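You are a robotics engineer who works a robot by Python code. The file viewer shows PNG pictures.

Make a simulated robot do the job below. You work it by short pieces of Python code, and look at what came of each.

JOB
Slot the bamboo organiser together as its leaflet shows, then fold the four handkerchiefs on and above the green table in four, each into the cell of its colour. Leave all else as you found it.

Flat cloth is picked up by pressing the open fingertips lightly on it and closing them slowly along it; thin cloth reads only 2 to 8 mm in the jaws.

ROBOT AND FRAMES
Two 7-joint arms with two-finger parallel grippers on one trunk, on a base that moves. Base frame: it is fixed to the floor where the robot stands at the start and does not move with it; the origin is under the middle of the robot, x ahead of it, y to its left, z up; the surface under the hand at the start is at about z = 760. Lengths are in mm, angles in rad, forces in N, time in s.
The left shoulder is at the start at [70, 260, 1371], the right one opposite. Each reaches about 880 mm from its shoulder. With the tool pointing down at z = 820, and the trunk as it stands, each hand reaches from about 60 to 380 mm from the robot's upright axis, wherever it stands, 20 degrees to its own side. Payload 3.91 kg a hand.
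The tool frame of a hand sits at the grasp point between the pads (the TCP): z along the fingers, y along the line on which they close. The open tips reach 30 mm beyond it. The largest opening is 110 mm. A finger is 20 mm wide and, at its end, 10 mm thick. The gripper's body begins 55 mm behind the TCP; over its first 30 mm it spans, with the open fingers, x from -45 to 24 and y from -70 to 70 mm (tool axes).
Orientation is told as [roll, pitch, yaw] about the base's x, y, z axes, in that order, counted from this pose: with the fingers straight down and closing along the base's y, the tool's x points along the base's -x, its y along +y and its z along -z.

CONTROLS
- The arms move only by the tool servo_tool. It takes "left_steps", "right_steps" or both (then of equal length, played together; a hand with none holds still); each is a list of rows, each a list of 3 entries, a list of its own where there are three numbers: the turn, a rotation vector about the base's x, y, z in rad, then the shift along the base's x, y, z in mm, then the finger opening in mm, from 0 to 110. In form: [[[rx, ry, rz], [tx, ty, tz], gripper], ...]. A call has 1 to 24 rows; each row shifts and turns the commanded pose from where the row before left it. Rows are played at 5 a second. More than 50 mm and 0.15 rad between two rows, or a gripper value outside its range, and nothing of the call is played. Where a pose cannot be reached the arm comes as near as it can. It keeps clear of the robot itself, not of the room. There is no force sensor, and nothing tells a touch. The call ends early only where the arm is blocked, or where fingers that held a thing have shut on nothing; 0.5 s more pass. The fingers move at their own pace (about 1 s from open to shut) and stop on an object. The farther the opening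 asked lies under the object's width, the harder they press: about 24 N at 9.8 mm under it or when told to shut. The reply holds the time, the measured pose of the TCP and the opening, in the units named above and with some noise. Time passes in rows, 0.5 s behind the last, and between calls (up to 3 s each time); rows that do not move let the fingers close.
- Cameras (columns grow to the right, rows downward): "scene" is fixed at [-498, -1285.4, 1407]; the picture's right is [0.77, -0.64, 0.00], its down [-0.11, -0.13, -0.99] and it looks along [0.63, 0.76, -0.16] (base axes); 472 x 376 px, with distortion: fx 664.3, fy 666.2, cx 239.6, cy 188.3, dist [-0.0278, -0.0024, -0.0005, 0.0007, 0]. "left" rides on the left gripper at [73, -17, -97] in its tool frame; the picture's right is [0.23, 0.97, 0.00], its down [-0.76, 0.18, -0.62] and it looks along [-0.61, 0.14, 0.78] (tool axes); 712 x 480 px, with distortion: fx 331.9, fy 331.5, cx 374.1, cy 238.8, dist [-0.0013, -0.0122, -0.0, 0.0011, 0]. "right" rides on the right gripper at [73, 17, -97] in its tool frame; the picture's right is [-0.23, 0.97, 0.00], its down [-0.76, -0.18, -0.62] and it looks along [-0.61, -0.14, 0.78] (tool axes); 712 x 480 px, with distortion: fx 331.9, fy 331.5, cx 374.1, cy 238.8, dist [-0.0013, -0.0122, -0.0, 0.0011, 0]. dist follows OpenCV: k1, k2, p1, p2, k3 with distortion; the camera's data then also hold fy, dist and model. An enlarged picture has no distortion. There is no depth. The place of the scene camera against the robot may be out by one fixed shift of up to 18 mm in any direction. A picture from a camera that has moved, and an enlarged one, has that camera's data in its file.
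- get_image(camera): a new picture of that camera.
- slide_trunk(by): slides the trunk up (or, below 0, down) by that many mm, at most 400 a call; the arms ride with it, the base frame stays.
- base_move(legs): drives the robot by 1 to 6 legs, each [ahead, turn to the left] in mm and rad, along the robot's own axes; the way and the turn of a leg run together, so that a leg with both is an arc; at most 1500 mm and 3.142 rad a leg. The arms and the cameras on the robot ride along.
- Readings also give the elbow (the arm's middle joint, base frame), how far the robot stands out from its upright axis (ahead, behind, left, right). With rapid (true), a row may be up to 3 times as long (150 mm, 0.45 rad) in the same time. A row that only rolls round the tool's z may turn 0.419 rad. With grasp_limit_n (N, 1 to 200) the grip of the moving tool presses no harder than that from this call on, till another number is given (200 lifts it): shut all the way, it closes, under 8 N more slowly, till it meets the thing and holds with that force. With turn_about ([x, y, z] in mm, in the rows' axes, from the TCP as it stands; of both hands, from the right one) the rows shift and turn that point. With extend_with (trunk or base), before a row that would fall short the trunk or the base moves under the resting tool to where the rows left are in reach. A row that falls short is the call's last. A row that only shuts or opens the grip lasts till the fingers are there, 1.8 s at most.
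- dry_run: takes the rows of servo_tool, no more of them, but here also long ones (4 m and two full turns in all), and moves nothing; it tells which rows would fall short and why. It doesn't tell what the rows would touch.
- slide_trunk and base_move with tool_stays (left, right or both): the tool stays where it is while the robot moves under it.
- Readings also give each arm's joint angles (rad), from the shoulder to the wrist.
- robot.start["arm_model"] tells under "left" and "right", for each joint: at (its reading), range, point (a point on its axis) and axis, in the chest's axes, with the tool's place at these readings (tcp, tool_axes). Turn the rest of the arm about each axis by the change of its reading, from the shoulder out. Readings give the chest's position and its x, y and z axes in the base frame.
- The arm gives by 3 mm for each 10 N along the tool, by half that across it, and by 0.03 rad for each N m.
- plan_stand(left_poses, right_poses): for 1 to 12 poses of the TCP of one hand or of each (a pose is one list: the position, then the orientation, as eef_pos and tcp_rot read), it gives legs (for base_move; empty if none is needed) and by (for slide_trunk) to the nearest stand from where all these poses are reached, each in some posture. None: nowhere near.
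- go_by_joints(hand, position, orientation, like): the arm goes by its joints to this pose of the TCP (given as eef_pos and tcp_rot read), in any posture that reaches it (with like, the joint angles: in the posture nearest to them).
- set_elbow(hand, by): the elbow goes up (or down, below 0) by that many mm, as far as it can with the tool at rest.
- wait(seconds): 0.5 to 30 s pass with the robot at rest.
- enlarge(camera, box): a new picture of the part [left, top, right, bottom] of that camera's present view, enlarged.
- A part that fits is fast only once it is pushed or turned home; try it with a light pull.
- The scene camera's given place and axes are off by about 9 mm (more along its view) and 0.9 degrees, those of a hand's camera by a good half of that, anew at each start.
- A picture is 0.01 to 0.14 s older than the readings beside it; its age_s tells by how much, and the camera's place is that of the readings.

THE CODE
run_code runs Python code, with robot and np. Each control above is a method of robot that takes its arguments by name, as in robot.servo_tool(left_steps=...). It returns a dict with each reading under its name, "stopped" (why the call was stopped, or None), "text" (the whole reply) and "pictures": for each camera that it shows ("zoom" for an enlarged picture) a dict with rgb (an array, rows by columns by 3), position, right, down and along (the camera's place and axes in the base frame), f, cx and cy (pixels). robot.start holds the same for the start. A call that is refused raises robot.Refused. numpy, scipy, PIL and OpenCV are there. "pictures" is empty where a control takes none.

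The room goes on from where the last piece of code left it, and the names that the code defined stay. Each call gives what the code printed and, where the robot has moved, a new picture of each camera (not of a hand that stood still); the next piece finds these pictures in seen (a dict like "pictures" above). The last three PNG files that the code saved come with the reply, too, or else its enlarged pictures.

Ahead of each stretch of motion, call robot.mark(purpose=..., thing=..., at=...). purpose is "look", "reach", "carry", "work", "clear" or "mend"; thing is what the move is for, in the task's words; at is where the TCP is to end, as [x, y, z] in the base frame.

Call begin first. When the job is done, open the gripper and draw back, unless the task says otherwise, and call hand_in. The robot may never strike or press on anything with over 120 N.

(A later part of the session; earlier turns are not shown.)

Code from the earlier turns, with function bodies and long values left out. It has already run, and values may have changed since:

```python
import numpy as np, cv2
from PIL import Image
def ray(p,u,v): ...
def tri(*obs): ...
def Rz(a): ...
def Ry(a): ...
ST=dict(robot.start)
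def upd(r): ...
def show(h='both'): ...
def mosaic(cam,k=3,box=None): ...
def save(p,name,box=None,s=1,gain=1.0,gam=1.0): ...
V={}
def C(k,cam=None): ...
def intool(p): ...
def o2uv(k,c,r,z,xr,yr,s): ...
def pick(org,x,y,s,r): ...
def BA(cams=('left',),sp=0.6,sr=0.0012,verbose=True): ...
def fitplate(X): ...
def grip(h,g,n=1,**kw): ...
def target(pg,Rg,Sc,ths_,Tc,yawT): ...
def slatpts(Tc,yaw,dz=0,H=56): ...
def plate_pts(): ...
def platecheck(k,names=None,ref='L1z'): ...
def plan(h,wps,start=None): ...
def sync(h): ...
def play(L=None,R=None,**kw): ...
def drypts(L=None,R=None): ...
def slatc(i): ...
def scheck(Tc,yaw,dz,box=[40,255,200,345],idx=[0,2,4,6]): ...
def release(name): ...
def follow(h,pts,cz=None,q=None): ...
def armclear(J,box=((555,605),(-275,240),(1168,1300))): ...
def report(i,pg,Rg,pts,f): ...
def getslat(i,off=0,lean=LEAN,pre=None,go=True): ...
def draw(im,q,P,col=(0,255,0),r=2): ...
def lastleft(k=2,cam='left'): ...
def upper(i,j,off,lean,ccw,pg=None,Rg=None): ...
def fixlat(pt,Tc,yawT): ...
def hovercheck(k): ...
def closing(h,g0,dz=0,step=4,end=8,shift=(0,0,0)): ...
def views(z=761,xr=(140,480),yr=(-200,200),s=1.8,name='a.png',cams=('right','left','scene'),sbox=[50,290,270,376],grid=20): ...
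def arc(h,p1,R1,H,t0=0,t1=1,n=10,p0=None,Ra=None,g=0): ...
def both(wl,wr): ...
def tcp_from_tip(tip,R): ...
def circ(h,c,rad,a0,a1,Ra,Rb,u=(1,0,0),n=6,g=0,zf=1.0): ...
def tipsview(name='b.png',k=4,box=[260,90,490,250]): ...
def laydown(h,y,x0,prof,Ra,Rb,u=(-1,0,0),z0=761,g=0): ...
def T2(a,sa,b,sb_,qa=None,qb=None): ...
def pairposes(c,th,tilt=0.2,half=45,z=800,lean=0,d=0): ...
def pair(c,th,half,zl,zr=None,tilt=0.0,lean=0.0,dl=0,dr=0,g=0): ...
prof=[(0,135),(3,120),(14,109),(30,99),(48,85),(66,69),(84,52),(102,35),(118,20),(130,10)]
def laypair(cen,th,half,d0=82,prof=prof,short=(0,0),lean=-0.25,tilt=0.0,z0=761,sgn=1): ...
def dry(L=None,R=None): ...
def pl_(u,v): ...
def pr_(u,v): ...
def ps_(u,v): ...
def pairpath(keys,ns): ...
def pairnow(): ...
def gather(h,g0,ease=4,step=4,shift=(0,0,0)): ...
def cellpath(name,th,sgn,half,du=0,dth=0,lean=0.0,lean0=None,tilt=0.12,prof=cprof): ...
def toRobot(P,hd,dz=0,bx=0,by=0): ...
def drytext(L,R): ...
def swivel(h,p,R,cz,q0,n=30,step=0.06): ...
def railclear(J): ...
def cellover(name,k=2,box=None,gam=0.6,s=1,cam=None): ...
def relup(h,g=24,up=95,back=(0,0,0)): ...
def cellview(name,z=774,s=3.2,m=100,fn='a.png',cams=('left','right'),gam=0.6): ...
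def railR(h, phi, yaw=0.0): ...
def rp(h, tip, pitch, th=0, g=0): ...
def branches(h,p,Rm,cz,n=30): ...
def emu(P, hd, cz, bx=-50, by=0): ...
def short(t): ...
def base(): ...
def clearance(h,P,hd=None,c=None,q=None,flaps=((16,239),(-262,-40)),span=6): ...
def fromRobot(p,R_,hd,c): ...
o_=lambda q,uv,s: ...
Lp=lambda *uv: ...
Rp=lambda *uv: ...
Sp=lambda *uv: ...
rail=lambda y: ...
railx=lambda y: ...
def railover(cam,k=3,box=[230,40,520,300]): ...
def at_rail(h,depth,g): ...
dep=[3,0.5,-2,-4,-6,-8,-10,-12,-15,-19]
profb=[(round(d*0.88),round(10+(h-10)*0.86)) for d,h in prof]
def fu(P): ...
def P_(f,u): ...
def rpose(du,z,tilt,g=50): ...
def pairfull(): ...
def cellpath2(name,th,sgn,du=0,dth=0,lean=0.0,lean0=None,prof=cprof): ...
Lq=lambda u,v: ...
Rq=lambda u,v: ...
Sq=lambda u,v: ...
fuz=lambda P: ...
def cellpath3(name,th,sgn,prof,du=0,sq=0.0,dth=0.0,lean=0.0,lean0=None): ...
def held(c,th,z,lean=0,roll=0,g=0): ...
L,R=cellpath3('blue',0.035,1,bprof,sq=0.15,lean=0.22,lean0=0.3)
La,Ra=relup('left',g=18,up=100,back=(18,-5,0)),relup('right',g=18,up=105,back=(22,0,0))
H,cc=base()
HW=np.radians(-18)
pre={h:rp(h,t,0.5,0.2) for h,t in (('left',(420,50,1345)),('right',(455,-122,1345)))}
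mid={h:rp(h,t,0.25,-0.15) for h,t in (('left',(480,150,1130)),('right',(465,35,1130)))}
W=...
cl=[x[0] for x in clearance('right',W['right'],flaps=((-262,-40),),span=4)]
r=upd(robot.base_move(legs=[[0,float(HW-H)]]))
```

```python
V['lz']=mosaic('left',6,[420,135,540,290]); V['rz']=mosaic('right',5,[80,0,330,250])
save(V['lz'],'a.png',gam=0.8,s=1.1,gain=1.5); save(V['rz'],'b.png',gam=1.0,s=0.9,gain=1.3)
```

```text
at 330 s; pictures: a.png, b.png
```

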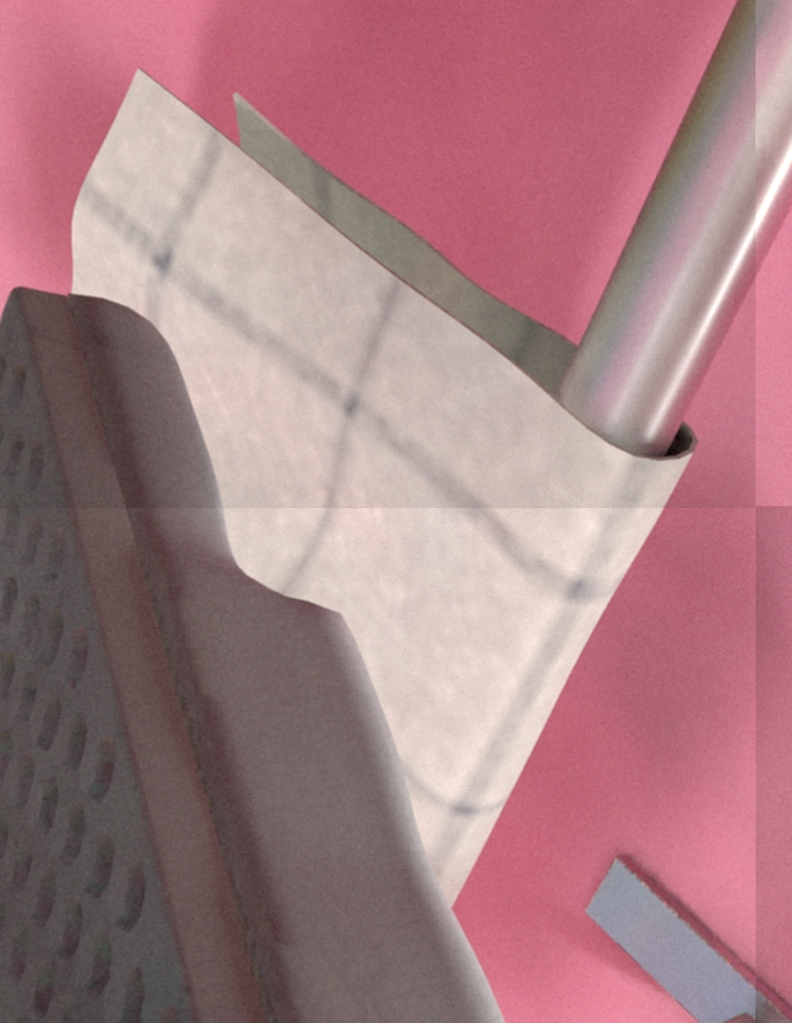

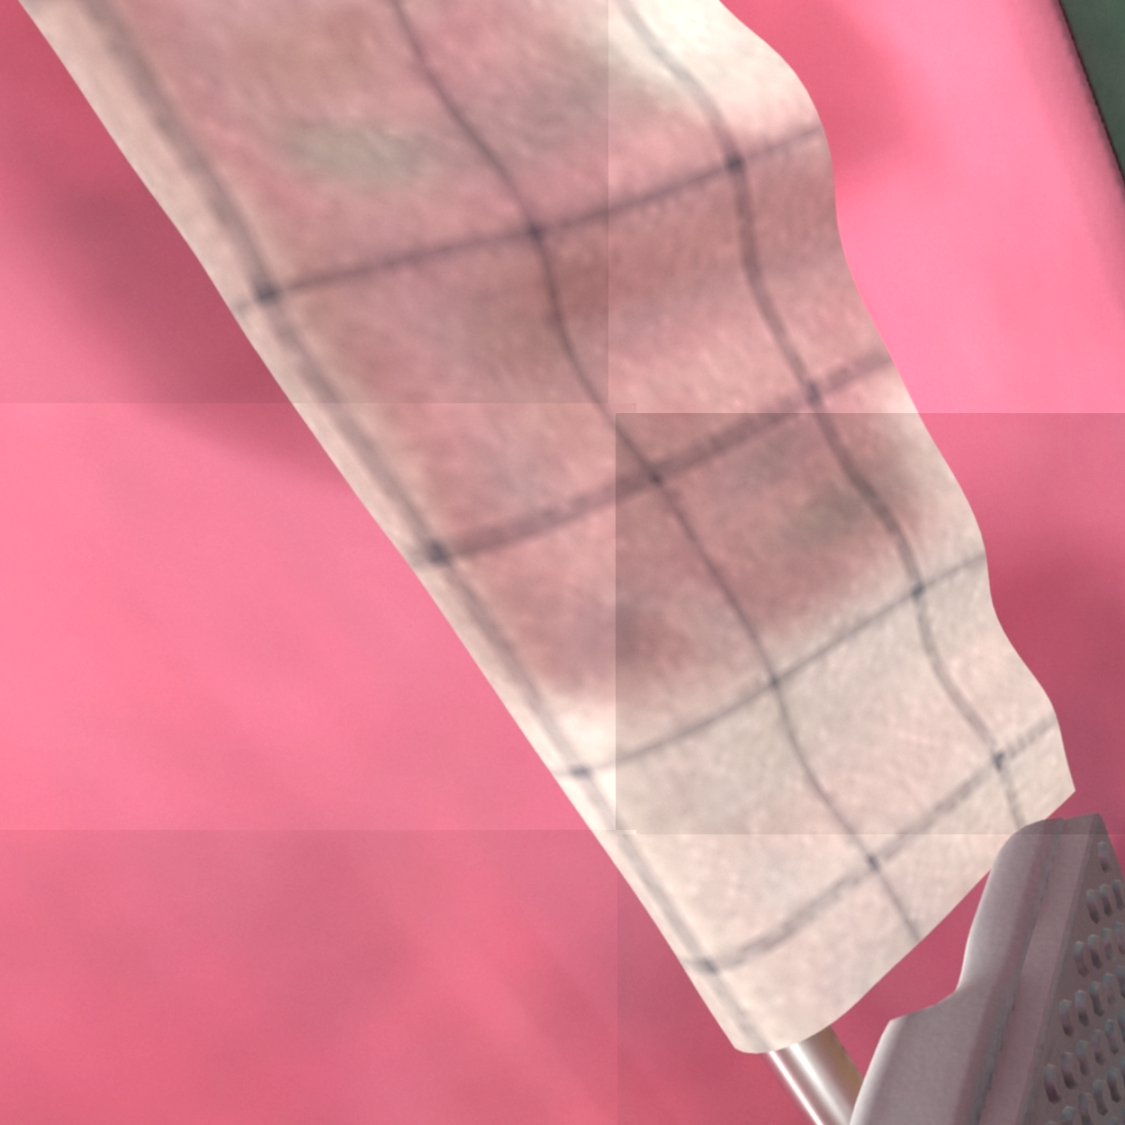

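```python
ql=C('lz');qr=C('rz');qs_=C('sz')
Lp=lambda *uv:o_(ql,uv,1.1); Rp=lambda *uv:o_(qr,uv,0.9); Sp=lambda *uv:o_(qs_,uv,1.8)
for n,o in [('25',(Lp(580,590),Rp(708,967),Sp(225,199))),('75',(Lp(460,808),Rp(580,772),Sp(378,211))),('125',(Rp(435,552),Sp(527,222))),('175',(Rp(266,294),Sp(690,236))),('end+',(Lp(637,457),Rp(763,1052)))]:
    P,e=tri(*o); d=P-rail(P[1]); print(n,np.round(P,1),e,'angle',round(np.arctan2(-d[0],d[2]),2),'r',round(np.hypot(d[0],d[2]),1))
def oncyl(q,u,v,rad=12):
    o,w=ray(q,u,v); ts=np.linspace(100,2500,24001); P=o+ts[:,None]*w; d=np.hypot(P[:,0]-(576.7-0.03*P[:,1]),P[:,2]-1280.6); i=np.argmax(d<rad); return P[i]
for n,uv in [('225',(845,262)),('end-',(928,272))]:
    P=oncyl(*Sp(*uv)); d=P-rail(P[1]); print(n,np.round(P,1),round(np.arctan2(-d[0],d[2]),2))
print('75 line front/back at +y',tri(Lp(397,282),Rp(918,940),Sp(131,402)),'25 line',tri(Lp(163,260),Rp(1000,760),Sp(192,618)))
for n,uv,x in [('front75',(897,511),575),('back75',(991,388),598),('front25',(876,750),575),('back25',(977,630),598)]:
    o,w=ray(*Sp(*uv)); print(n,np.round(o+w*(-268-o[1])/w[1],1))
```

```text
25 [ 573.1  -59.2 1291. ] [1.3, 0.8, 1.6] angle 0.47 r 11.7
75 [ 574.6 -108.  1290.5] [0.6, 0.8, 1.0] angle 0.49 r 11.3
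125 [ 574.  -155.3 1291. ] [0.7, 0.7] angle 0.62 r 12.7
175 [ 577.3 -200.9 1290.2] [0.2, 0.2] angle 0.52 r 11.0
end+ [ 573.7  -35.5 1290.5] [0.2, 0.2] angle 0.39 r 10.7
225 [ 574.5 -248.5 1287.6] 0.94
end- [ 574.8 -271.4 1287. ] 1.0
75 line front/back at +y (array([ 567.13,  -33.53, 1242.72]), [0.7, 0.6, 0.7]) 25 line (array([ 565.18,  -57.46, 1195.27]), [0.8, 0.7, 0.5])
front75 [ 571.1 -268.  1238.1]
back75 [ 598.3 -268.  1261.8]
front25 [ 566.8 -268.  1189.1]
back25 [ 596.2 -268.  1211.7]
at 330 s; pictures: none, as the robot has not moved
```

```python
ys={'left':-56,'right':-251}; gams={'left':0.43,'right':0.85}
W={}
for h in ys:
    a=at_rail(h,-60,38); b=at_rail(h,-22,38)
    W[h]=plan(h,[dict(p=a[0]+[-12,0,6],R=a[1],g=38,n=6),dict(p=b[0],n=2)])
full={h:W[h]+[at_rail(h,5,38),at_rail(h,-60,0)] for h in ys}
dry(full['left'],full['right'])
robot.mark(purpose='reach',thing='white handkerchief',at=[float(x) for x in at_rail('left',5,0)[0]])
r=play(W['left'],W['right'])
def railover(cam,k=3,box=[230,40,520,300]):
    V['t']=mosaic(cam,k,box); q=C('t'); im=V['t']['rgb'].copy()
    draw(im,q,[rail(y) for y in np.arange(-320,300,5)],(0,255,0),1); return im
Image.fromarray(np.hstack([railover('left'),railover('right')])).save('a.png')
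```

```text
left err [ 3.19  2.85 -0.47] [ 0.005  -0.0008  0.0028]
left [ 560.3  -53.8 1327.4] [ 0.431  0.005 -1.538] w 36.5 q [ 2.21 -0.23 -2.18  1.18 -1.17  0.43  1.7 ] elb [351.0, 162.0, 1599.0] cz 1396.4 t 332.8
right err [ 3.82  3.87 -0.82] [-0.0021  0.0019  0.0012]
right [ 549.4 -248.3 1314.1] [-0.848  0.002  1.602] w 38.0 q [ 2.02  0.61 -1.93  1.78 -0.84 -0.3   0.83] elb [181.0, -415.0, 1527.0] cz 1396.4 t 332.8
at 333 s; pictures: scene, right, left, a.png
```

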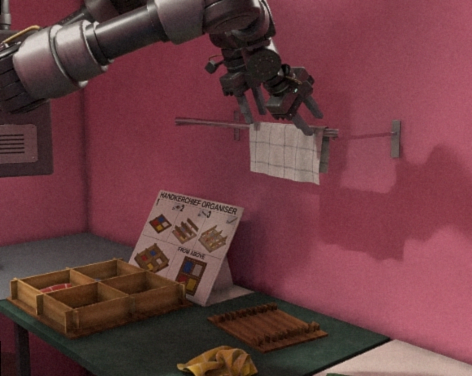

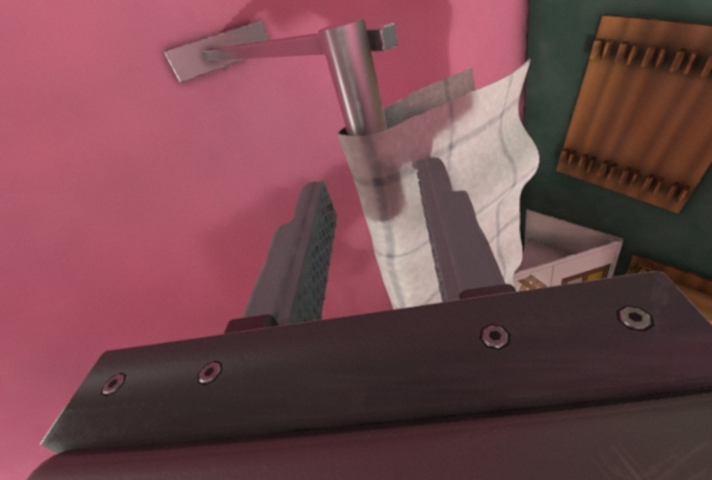

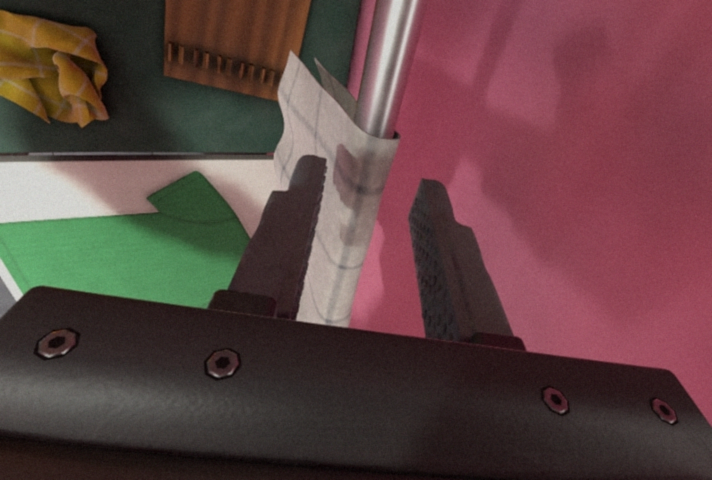

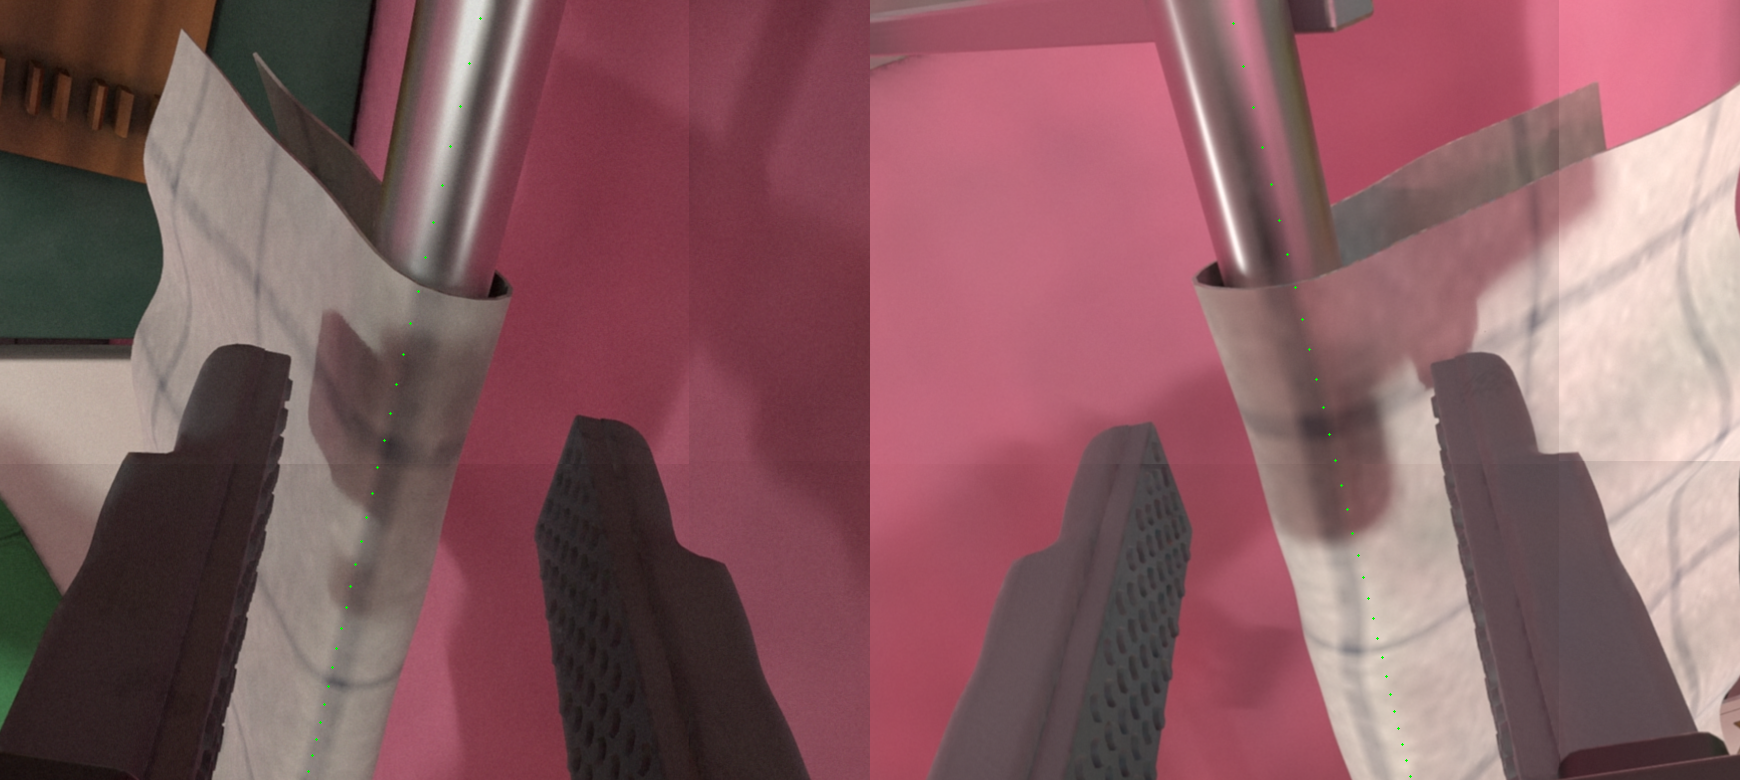

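```python
sync('left');sync('right')
def at_rail(h,depth,g):
    Rg=Rz(0.03)@Ry(-gams[h]); return rp(h,rail(ys[h])+Rg@np.array([1.2,0,-depth]),gams[h],0.03,g)
W={h:plan(h,[dict(p=at_rail(h,-10,0)[0],R=at_rail(h,0,0)[1],g=34,n=2),dict(p=at_rail(h,6,0)[0],n=2)]) for h in ys}
dry(W['left'],W['right']); r=play(W['left'],W['right'])
r=play([at_rail('left',6,0)],[at_rail('right',6,0)],grasp_limit_n=12)
tipsview('c.png',4,[270,70,480,260])
assert 17<ST['left_width']<24 and 17<ST['right_width']<24
robot.mark(purpose='work',thing='white handkerchief',at=[float(x) for x in at_rail('left',-20,0)[0]])
r=play([at_rail('left',d,0) for d in dep],[at_rail('right',d,0) for d in dep])
tipsview('a.png',4,[270,70,480,260]); save(mosaic('scene',6,[225,85,345,195]),'b.png',gam=0.8,s=1.5)
```

```text
left err [-1.27 -1.63 -0.42] [-0.005  -0.0011 -0.0052]
left [ 568.2  -57.9 1302.5] [ 0.431 -0.005 -1.546] w 33.5 q [ 2.15 -0.23 -2.16  1.16 -1.17  0.36  1.68] elb [364.0, 162.0, 1579.0] cz 1395.0 t 334.9
right err [-1.   -2.68 -0.24] [ 0.0051 -0.0028  0.0032]
right [ 566.  -254.2 1297.1] [-0.853 -0.005  1.604] w 35.0 q [ 1.97  0.6  -1.93  1.72 -0.79 -0.31  0.77] elb [190.0, -413.0, 1512.0] cz 1395.0 t 334.9
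left err [-0.57 -1.63  0.28] [-0.0069 -0.0052 -0.0042]
left [ 568.9  -57.9 1303.2] [ 0.435 -0.007 -1.545] w 20.2 q [ 2.15 -0.23 -2.16  1.16 -1.17  0.36  1.68] elb [364.0, 162.0, 1579.0] cz 1395.1 t 336.3
right err [-0.4  -2.68 -0.04] [ 0.0051 -0.0028  0.0052]
right [ 566.6 -254.2 1297.3] [-0.853 -0.005  1.606] w 20.5 q [ 1.97  0.6  -1.93  1.72 -0.79 -0.3   0.77] elb [190.0, -413.0, 1512.0] cz 1395.1 t 336.3
left err [-1.05 -1.72 -0.34] [-0.0049 -0.0031 -0.0002]
left [ 558.   -58.3 1325.3] [ 0.433 -0.005 -1.541] w 2.3 q [ 2.19 -0.23 -2.13  1.17 -1.21  0.39  1.68] elb [355.0, 163.0, 1593.0] cz 1395.0 t 340.1
right err [-1.43 -2.62 -0.54] [ 0.0021 -0.0029 -0.0008]
right [ 546.8 -254.7 1313.3] [-0.853 -0.002  1.6  ] w 2.3 q [ 2.02  0.63 -1.94  1.79 -0.83 -0.3   0.82] elb [176.0, -419.0, 1526.0] cz 1395.0 t 340.1
at 341 s; pictures: scene, right, left, c.png, a.png, b.png
```

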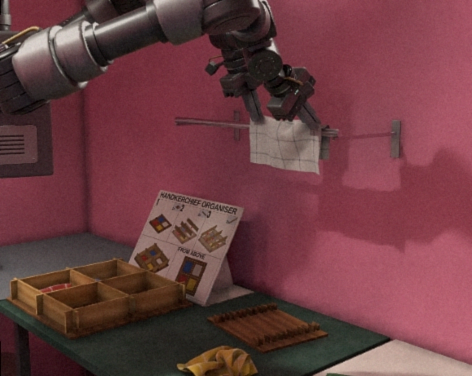

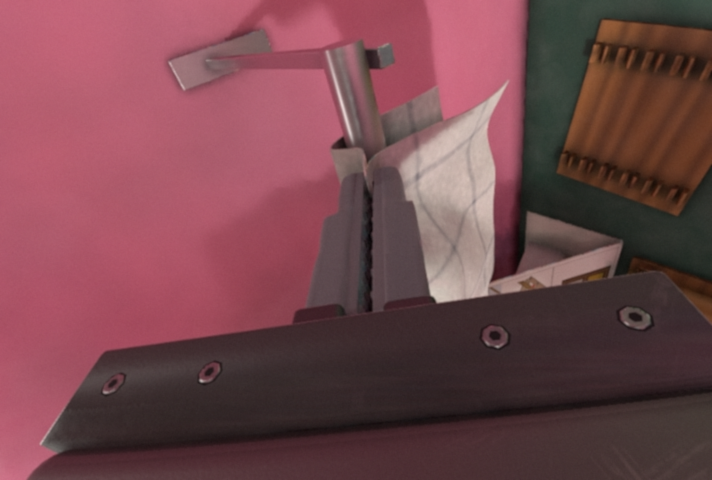

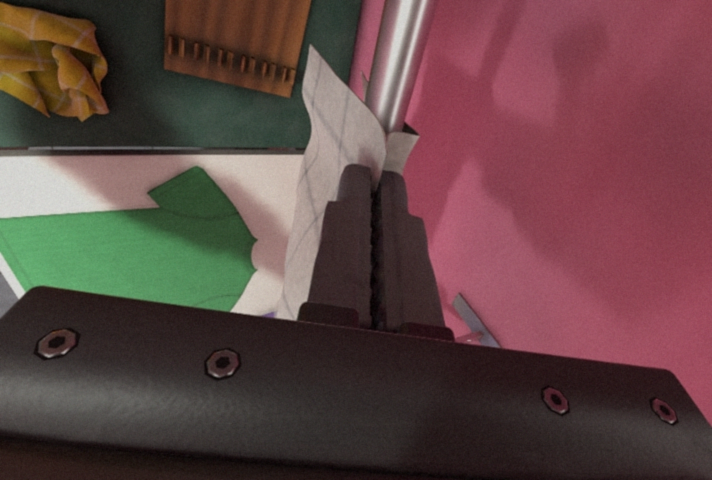

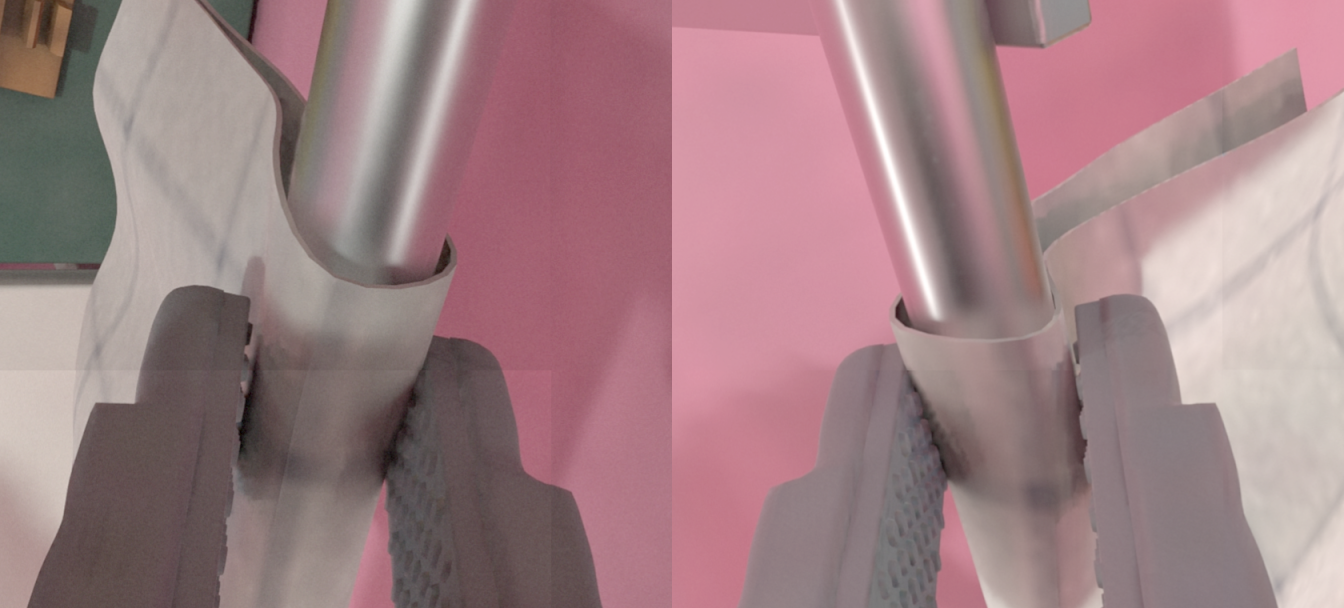

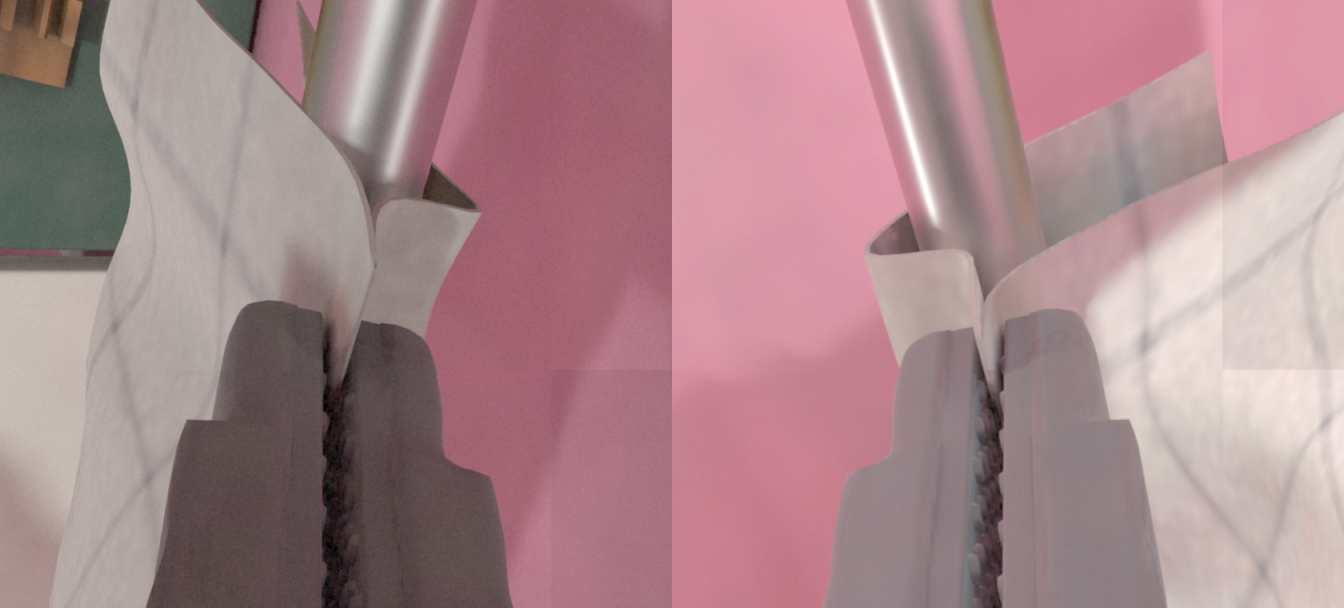

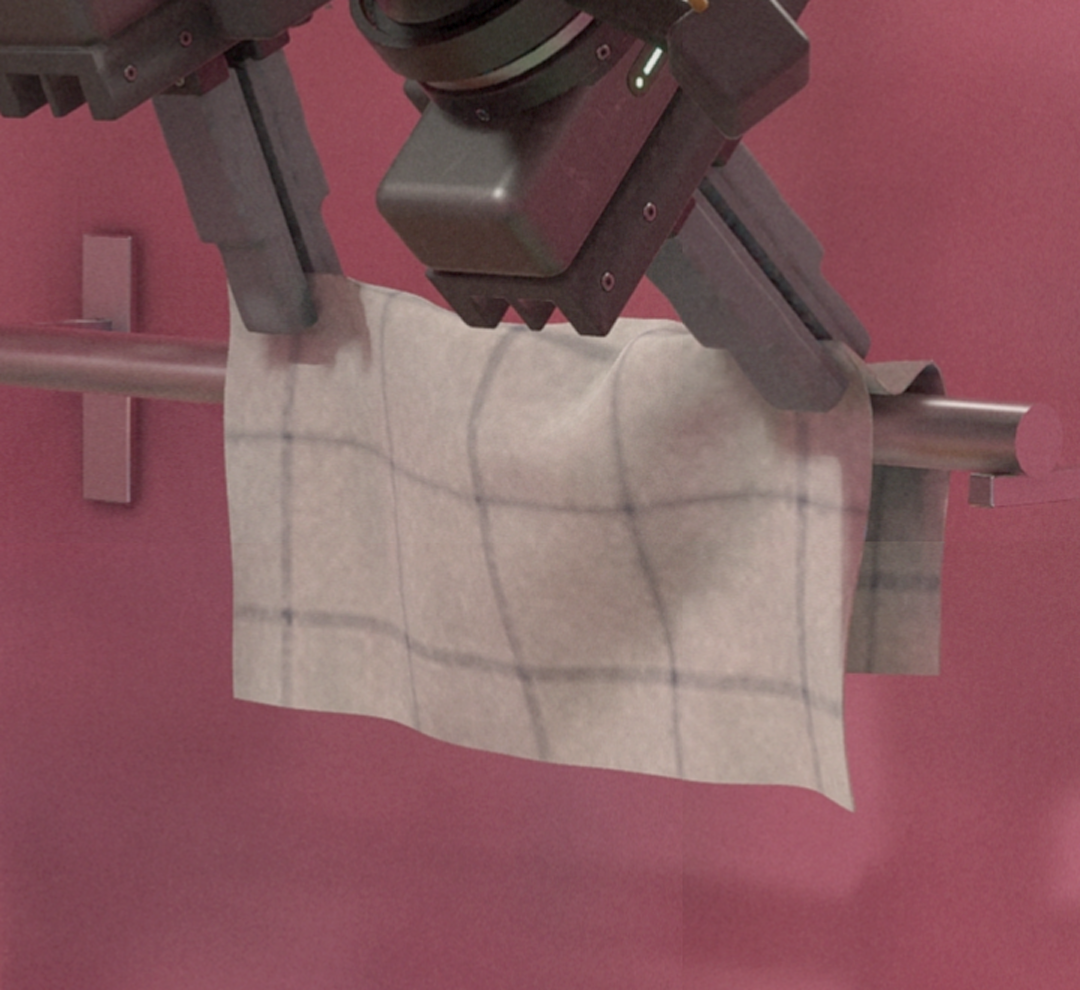

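```python
cen=np.array([328,32.]); th=np.radians(26); f_=Rz(th)@np.array([1,0,0.]); u_=Rz(th)@np.array([0,1,0.])
K=lambda **k:dict(dict(tilt=0.0,lean=0,g=0),**k)
k1=K(c=[552,-153],th=0.03,half=98.5,zl=1342,lean=-0.5)
keys=[k1,K(c=[495,-140],th=0.03,half=99.5,zl=1352,lean=-0.4),K(c=[440,-105],th=0.06,half=100,zl=1305,lean=-0.3),K(c=[405,-20],th=0.25,half=100,zl=1110,lean=-0.12),K(c=cen+f_[:2]*72,th=th,half=100,zl=900,lean=0)]
L,R=pairpath([k1]+keys,[1,2,2,5,6])
L=plan('left',[dict(p=L[0][0],R=L[0][1],n=3)])+L[1:]; R=plan('right',[dict(p=R[0][0],R=R[0][1],n=3)])+R[1:]
for le in (0.5,0.42,0.35,0.28):
    L2,R2=laypair(cen,th,100,d0=72,prof=profb,lean=-le)
    try: dry(L+L2,R+R2); break
    except RuntimeError as e: print(le,e)
else: raise SystemExit
LE=le; print(le,[x[0] for x in clearance('right',R[::2],flaps=(),span=3)],[x[0] for x in clearance('left',L[::2],flaps=(),span=3)])
robot.mark(purpose='carry',thing='white handkerchief',at=[float(x) for x in L[-1][0]])
r=play(L,R,grasp_limit_n=200)
V['s']=mosaic('scene',6,[90,255,220,375]); save(V['s'],'b.png',gam=0.7,s=1.5); tipsview('a.png',3,[220,30,540,300])
```

```text
0.5 left hand would fall short: row 14 (row 14: the arm would meet the robot's body; short by 12.0 mm and 0.035 rad; another posture of the arm reaches the last pose; with extend_with the robot looks for a place from which the rows are in reach)
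0.42 [254, 288, 323, 309, 250, 201, 171, 157, 146] [255, 288, 323, 313, 267, 234, 202, 138, 116]
left err [-0.18 -1.04 -1.  ] [-0.0054 -0.0049 -0.002 ]
left [348.7 152.4 929. ] [ 0.002 -0.007 -1.119] w 2.2 q [ 1.39  0.26 -2.16  1.97 -1.02 -0.4   2.38] elb [463.0, 324.0, 1313.0] cz 1395.9 t 346.2
right err [-1.25 -2.28 -0.5 ] [ 0.0027  0.0035 -0.0016]
right [435.3 -28.6 929.5] [ 0.002 -0.004  2.023] w 2.2 q [ 1.45 -0.12 -2.21  1.26 -0.94  0.07  0.7 ] elb [320.0, -182.0, 1333.0] cz 1395.9 t 346.2
at 348 s; pictures: scene, right, left, b.png, a.png
```

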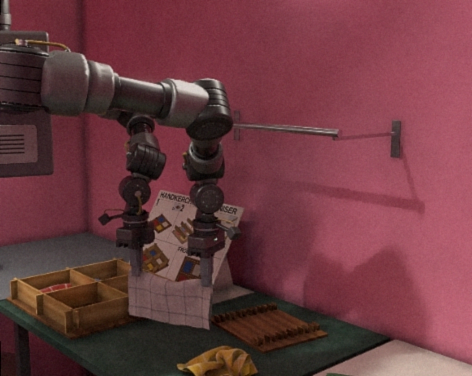

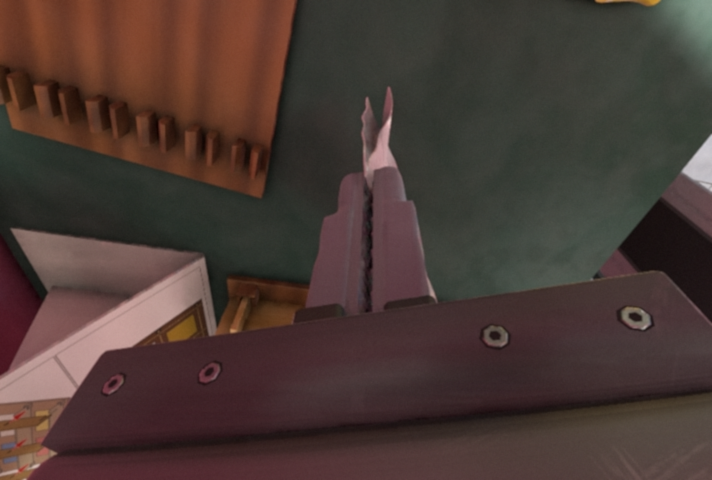

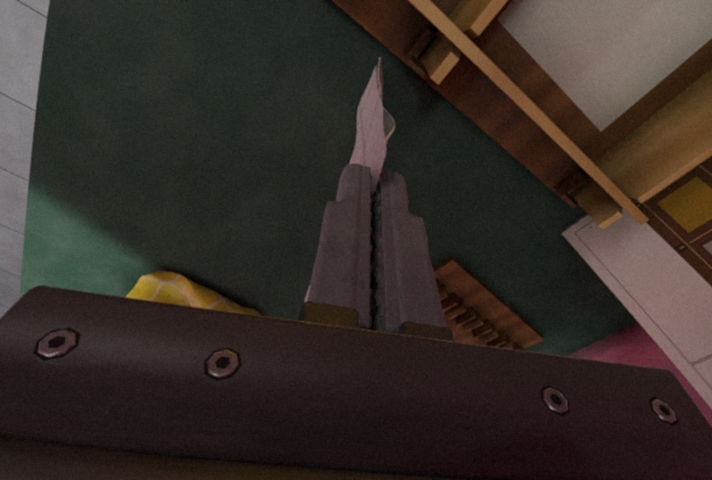

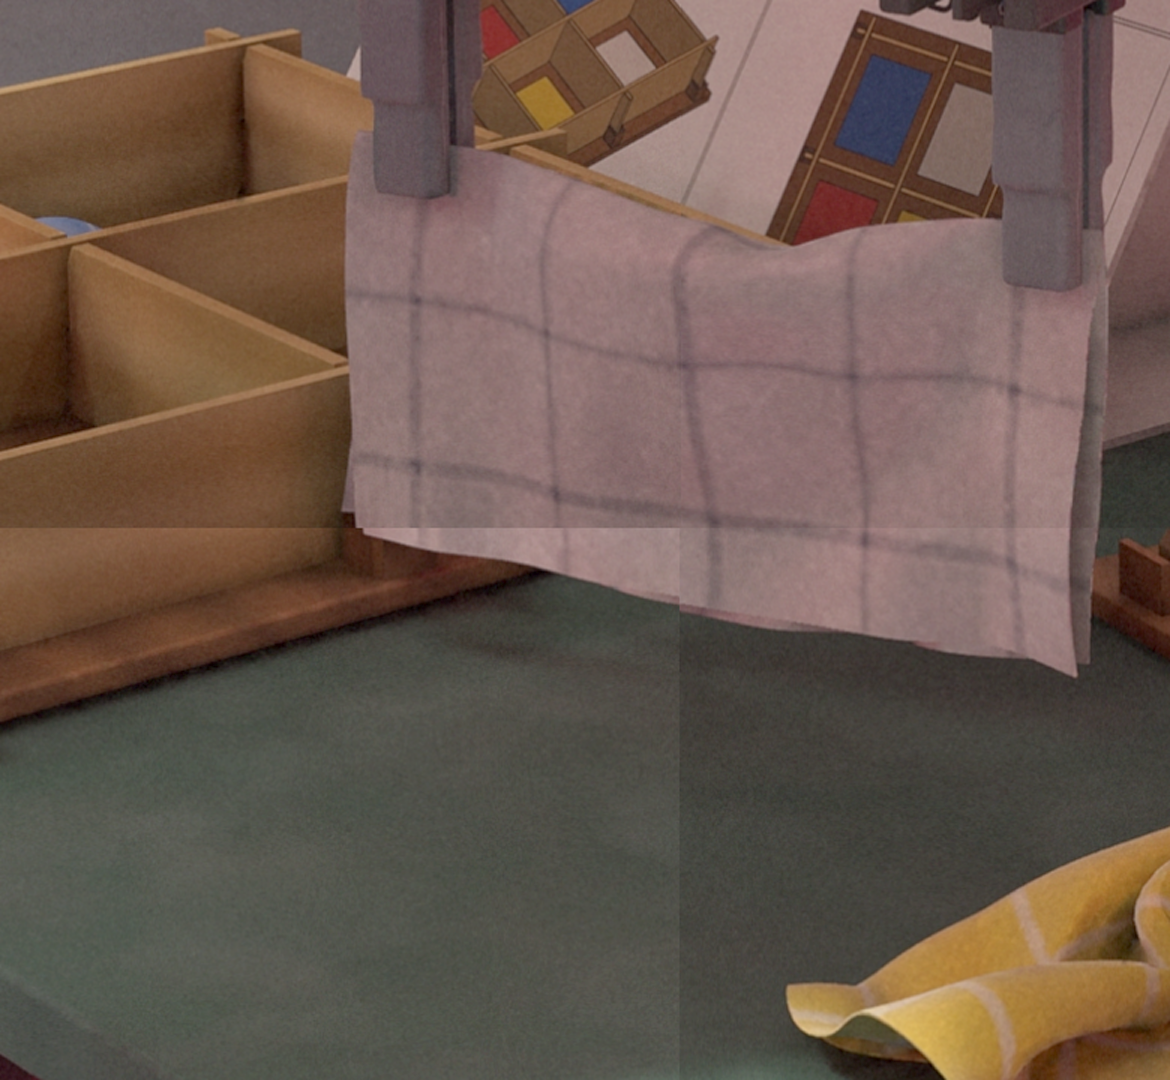

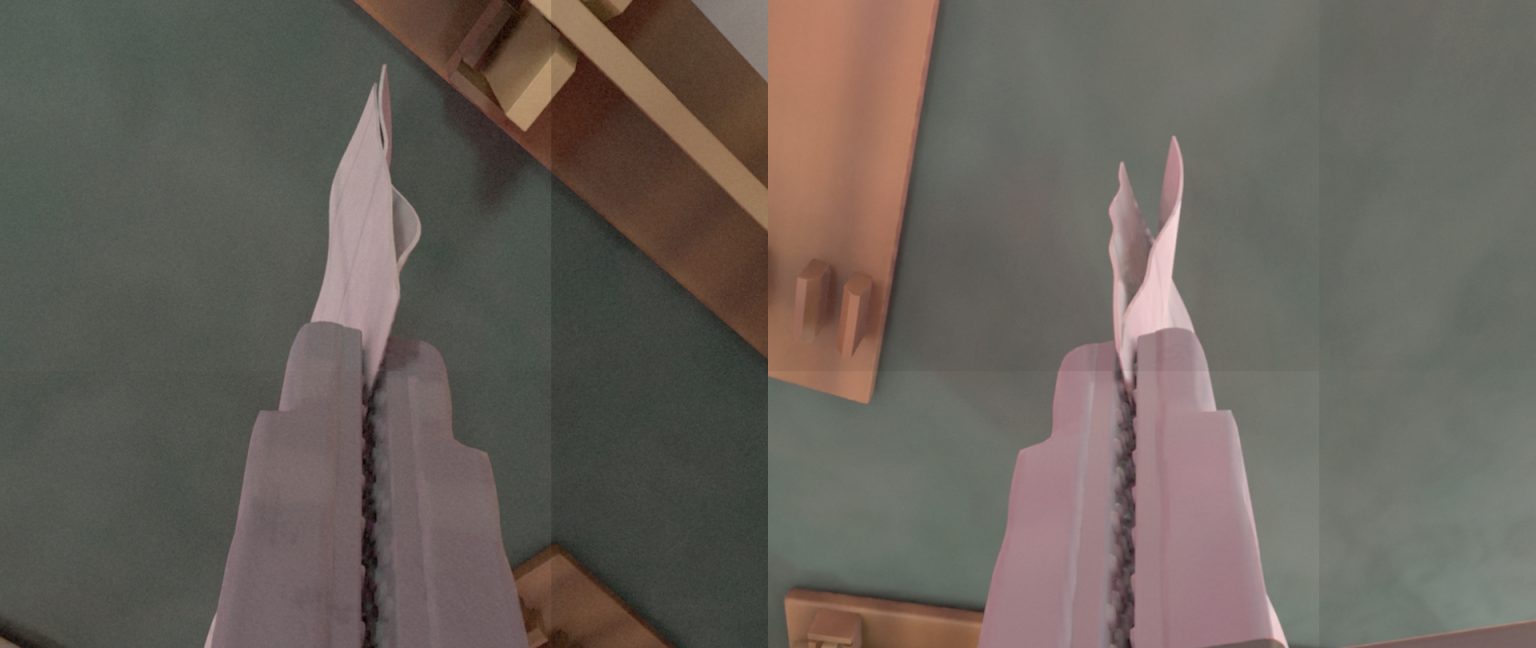

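```python
import inspect
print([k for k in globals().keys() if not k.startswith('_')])
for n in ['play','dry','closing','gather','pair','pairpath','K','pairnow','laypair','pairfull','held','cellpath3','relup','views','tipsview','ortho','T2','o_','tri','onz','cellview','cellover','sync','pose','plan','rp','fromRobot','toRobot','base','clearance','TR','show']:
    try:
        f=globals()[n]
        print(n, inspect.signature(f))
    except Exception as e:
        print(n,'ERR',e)
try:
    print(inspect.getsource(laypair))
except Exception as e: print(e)
print(np.round(np.array([r[1] for r in L2]),1)); print(profb); print(prof)
```

```text
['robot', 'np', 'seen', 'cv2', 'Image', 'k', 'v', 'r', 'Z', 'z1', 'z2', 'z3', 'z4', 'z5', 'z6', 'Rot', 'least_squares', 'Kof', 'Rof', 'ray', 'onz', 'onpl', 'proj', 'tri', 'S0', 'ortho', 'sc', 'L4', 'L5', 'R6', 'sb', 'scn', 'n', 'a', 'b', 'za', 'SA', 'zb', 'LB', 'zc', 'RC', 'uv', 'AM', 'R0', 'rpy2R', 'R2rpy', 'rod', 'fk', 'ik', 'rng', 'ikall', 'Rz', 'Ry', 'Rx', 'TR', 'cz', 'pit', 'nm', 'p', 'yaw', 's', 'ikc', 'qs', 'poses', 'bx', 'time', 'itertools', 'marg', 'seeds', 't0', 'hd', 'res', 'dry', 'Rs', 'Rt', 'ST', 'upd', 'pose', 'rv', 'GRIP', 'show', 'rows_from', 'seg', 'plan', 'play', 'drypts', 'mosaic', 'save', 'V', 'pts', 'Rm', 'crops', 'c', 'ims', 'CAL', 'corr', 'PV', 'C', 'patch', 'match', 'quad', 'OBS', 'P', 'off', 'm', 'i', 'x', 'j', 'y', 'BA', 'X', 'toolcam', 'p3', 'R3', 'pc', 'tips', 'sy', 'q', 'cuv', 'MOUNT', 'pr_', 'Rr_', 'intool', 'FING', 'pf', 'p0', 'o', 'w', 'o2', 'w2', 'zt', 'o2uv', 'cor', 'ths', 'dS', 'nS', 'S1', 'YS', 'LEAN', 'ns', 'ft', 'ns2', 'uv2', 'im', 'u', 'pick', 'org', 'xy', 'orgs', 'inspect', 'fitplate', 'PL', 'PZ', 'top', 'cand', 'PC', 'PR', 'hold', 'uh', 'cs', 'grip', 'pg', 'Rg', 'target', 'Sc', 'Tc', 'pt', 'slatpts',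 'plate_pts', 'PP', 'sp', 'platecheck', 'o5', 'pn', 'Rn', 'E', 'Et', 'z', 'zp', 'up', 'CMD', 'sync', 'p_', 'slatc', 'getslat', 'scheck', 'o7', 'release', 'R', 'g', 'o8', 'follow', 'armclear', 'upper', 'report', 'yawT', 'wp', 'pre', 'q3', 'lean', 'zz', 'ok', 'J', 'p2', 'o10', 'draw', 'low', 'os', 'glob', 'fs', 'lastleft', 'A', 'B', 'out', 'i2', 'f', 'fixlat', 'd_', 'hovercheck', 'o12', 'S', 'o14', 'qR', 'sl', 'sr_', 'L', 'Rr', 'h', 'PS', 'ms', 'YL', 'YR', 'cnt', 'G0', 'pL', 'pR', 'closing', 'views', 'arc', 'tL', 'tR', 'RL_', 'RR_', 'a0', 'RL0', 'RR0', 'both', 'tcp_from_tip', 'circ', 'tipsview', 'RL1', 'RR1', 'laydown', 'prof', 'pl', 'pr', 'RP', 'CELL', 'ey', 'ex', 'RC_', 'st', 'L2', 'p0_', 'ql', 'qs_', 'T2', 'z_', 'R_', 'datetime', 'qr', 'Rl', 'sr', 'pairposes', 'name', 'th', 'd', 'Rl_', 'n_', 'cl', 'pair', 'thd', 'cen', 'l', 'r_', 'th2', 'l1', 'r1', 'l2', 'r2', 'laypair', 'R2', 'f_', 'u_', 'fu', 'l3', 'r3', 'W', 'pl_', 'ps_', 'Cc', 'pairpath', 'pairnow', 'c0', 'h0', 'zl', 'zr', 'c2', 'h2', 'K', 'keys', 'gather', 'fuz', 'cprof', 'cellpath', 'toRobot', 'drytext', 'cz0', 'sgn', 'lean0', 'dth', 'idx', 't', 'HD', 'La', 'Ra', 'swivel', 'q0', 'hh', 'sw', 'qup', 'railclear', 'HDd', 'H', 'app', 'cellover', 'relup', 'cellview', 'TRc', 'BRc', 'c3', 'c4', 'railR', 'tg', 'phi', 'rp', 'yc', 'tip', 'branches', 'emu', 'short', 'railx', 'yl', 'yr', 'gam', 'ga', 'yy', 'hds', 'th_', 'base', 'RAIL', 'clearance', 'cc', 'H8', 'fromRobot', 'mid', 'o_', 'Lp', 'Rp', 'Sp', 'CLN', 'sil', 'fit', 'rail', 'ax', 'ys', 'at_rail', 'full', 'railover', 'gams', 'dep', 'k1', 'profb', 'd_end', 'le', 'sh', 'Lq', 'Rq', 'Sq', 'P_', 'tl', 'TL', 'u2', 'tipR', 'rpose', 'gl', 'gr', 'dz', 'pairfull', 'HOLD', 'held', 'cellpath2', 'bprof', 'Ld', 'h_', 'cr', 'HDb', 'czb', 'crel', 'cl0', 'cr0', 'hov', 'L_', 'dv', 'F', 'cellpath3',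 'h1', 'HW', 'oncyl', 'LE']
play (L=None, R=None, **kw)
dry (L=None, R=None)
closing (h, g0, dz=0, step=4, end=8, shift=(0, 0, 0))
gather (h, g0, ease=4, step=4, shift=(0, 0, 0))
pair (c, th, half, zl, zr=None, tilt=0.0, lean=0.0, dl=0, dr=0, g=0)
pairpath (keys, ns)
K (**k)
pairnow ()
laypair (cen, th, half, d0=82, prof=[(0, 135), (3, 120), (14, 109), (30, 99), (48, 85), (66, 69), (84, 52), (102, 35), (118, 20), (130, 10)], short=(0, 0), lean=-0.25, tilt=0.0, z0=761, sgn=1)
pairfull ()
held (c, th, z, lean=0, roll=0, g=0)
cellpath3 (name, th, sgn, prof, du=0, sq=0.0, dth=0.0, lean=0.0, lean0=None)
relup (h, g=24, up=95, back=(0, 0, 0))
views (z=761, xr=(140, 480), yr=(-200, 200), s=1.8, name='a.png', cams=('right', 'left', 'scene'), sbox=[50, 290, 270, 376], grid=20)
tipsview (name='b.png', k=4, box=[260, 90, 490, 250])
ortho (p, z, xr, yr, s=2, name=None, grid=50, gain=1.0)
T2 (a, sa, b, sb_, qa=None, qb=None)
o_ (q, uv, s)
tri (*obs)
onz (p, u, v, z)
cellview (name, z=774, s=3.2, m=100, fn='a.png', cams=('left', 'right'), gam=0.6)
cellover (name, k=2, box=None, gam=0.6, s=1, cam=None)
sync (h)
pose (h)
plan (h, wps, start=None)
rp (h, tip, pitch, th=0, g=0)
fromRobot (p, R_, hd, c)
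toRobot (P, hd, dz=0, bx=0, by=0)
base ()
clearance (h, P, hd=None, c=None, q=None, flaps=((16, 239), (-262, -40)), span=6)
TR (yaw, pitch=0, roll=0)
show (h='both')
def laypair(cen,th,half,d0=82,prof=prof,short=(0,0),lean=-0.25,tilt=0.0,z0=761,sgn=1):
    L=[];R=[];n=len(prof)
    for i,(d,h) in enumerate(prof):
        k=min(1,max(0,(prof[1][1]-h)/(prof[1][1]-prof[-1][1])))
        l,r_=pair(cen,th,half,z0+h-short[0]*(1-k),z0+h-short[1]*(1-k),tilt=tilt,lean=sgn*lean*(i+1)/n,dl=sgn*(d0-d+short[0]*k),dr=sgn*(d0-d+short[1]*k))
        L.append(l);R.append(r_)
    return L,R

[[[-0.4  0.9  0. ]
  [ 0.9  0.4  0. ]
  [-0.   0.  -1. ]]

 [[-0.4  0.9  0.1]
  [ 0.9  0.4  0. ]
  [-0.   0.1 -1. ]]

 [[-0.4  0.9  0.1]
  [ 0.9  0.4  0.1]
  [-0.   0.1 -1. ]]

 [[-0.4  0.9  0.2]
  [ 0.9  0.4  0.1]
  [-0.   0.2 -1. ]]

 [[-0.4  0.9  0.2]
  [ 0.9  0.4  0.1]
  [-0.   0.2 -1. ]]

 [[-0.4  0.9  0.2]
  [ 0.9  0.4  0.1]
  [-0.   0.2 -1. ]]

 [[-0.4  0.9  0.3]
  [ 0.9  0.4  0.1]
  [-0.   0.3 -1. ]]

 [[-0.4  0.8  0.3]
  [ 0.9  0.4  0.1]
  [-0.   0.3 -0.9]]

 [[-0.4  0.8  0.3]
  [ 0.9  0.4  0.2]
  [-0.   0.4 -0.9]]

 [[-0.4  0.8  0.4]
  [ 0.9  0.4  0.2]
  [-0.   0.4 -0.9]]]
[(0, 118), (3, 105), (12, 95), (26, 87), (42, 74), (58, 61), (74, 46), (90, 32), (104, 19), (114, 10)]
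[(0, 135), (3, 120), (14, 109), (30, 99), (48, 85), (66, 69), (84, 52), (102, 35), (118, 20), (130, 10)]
at 348 s; pictures: none, as the robot has not moved
```

```python
for l,r in zip(L2,R2): print(np.round(l[0],1),np.round(r[0],1),l[2])
show()
```

```text
[347.7 152.9 909. ] [435.4 -26.9 909. ] 0
[343.9 151.  895.9] [431.6 -28.7 895.9] 0
[334.7 146.5 885.8] [422.4 -33.2 885.8] 0
[321.  139.8 877.6] [408.7 -39.9 877.6] 0
[305.5 132.3 864.3] [393.2 -47.5 864.3] 0
[290.  124.7 851.1] [377.7 -55.  851.1] 0
[274.6 117.2 835.7] [362.2 -62.6 835.7] 0
[259.1 109.7 821.3] [346.8 -70.1 821.3] 0
[245.5 103.  807.9] [333.1 -76.8 807.9] 0
[235.4  98.1 798.4] [323.1 -81.7 798.4] 0
left [348.7 152.4 929. ] [ 0.002 -0.007 -1.119] w 2.2 q [ 1.39  0.26 -2.16  1.97 -1.02 -0.4   2.38] elb [463.0, 324.0, 1313.0] cz 1395.9 t 346.2
right [435.3 -28.6 929.5] [ 0.002 -0.004  2.023] w 2.2 q [ 1.45 -0.12 -2.21  1.26 -0.94  0.07  0.7 ] elb [320.0, -182.0, 1333.0] cz 1395.9 t 346.2
at 348 s; pictures: none, as the robot has not moved
```

```python
robot.mark(purpose="work",thing="white handkerchief",at=[float(x) for x in L2[-1][0]])
dry(L2,R2); play(L2,R2)
views(xr=(140,480),yr=(-160,230),s=1.6)
```

```text
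left err [ 0.18 -1.21  0.31] [-0.0067 -0.0022 -0.003 ]
left [235.6  96.9 798.7] [ 0.419 -0.007 -1.12 ] w 2.2 q [ 0.92 -0.3  -2.36  1.46 -1.42 -0.74  2.86] elb [314.0, 152.0, 1163.0] cz 1396.8 t 350.2
right err [-0.89 -2.55 -0.19] [ 0.0049  0.0013 -0.0036]
right [322.2 -84.2 798.2] [-0.421 -0.005  2.021] w 2.2 q [ 1.    0.36 -2.16  1.61 -0.28 -0.67  0.15] elb [202.0, -334.0, 1187.0] cz 1396.8 t 350.2
at 350 s; pictures: scene, right, left, a.png
```

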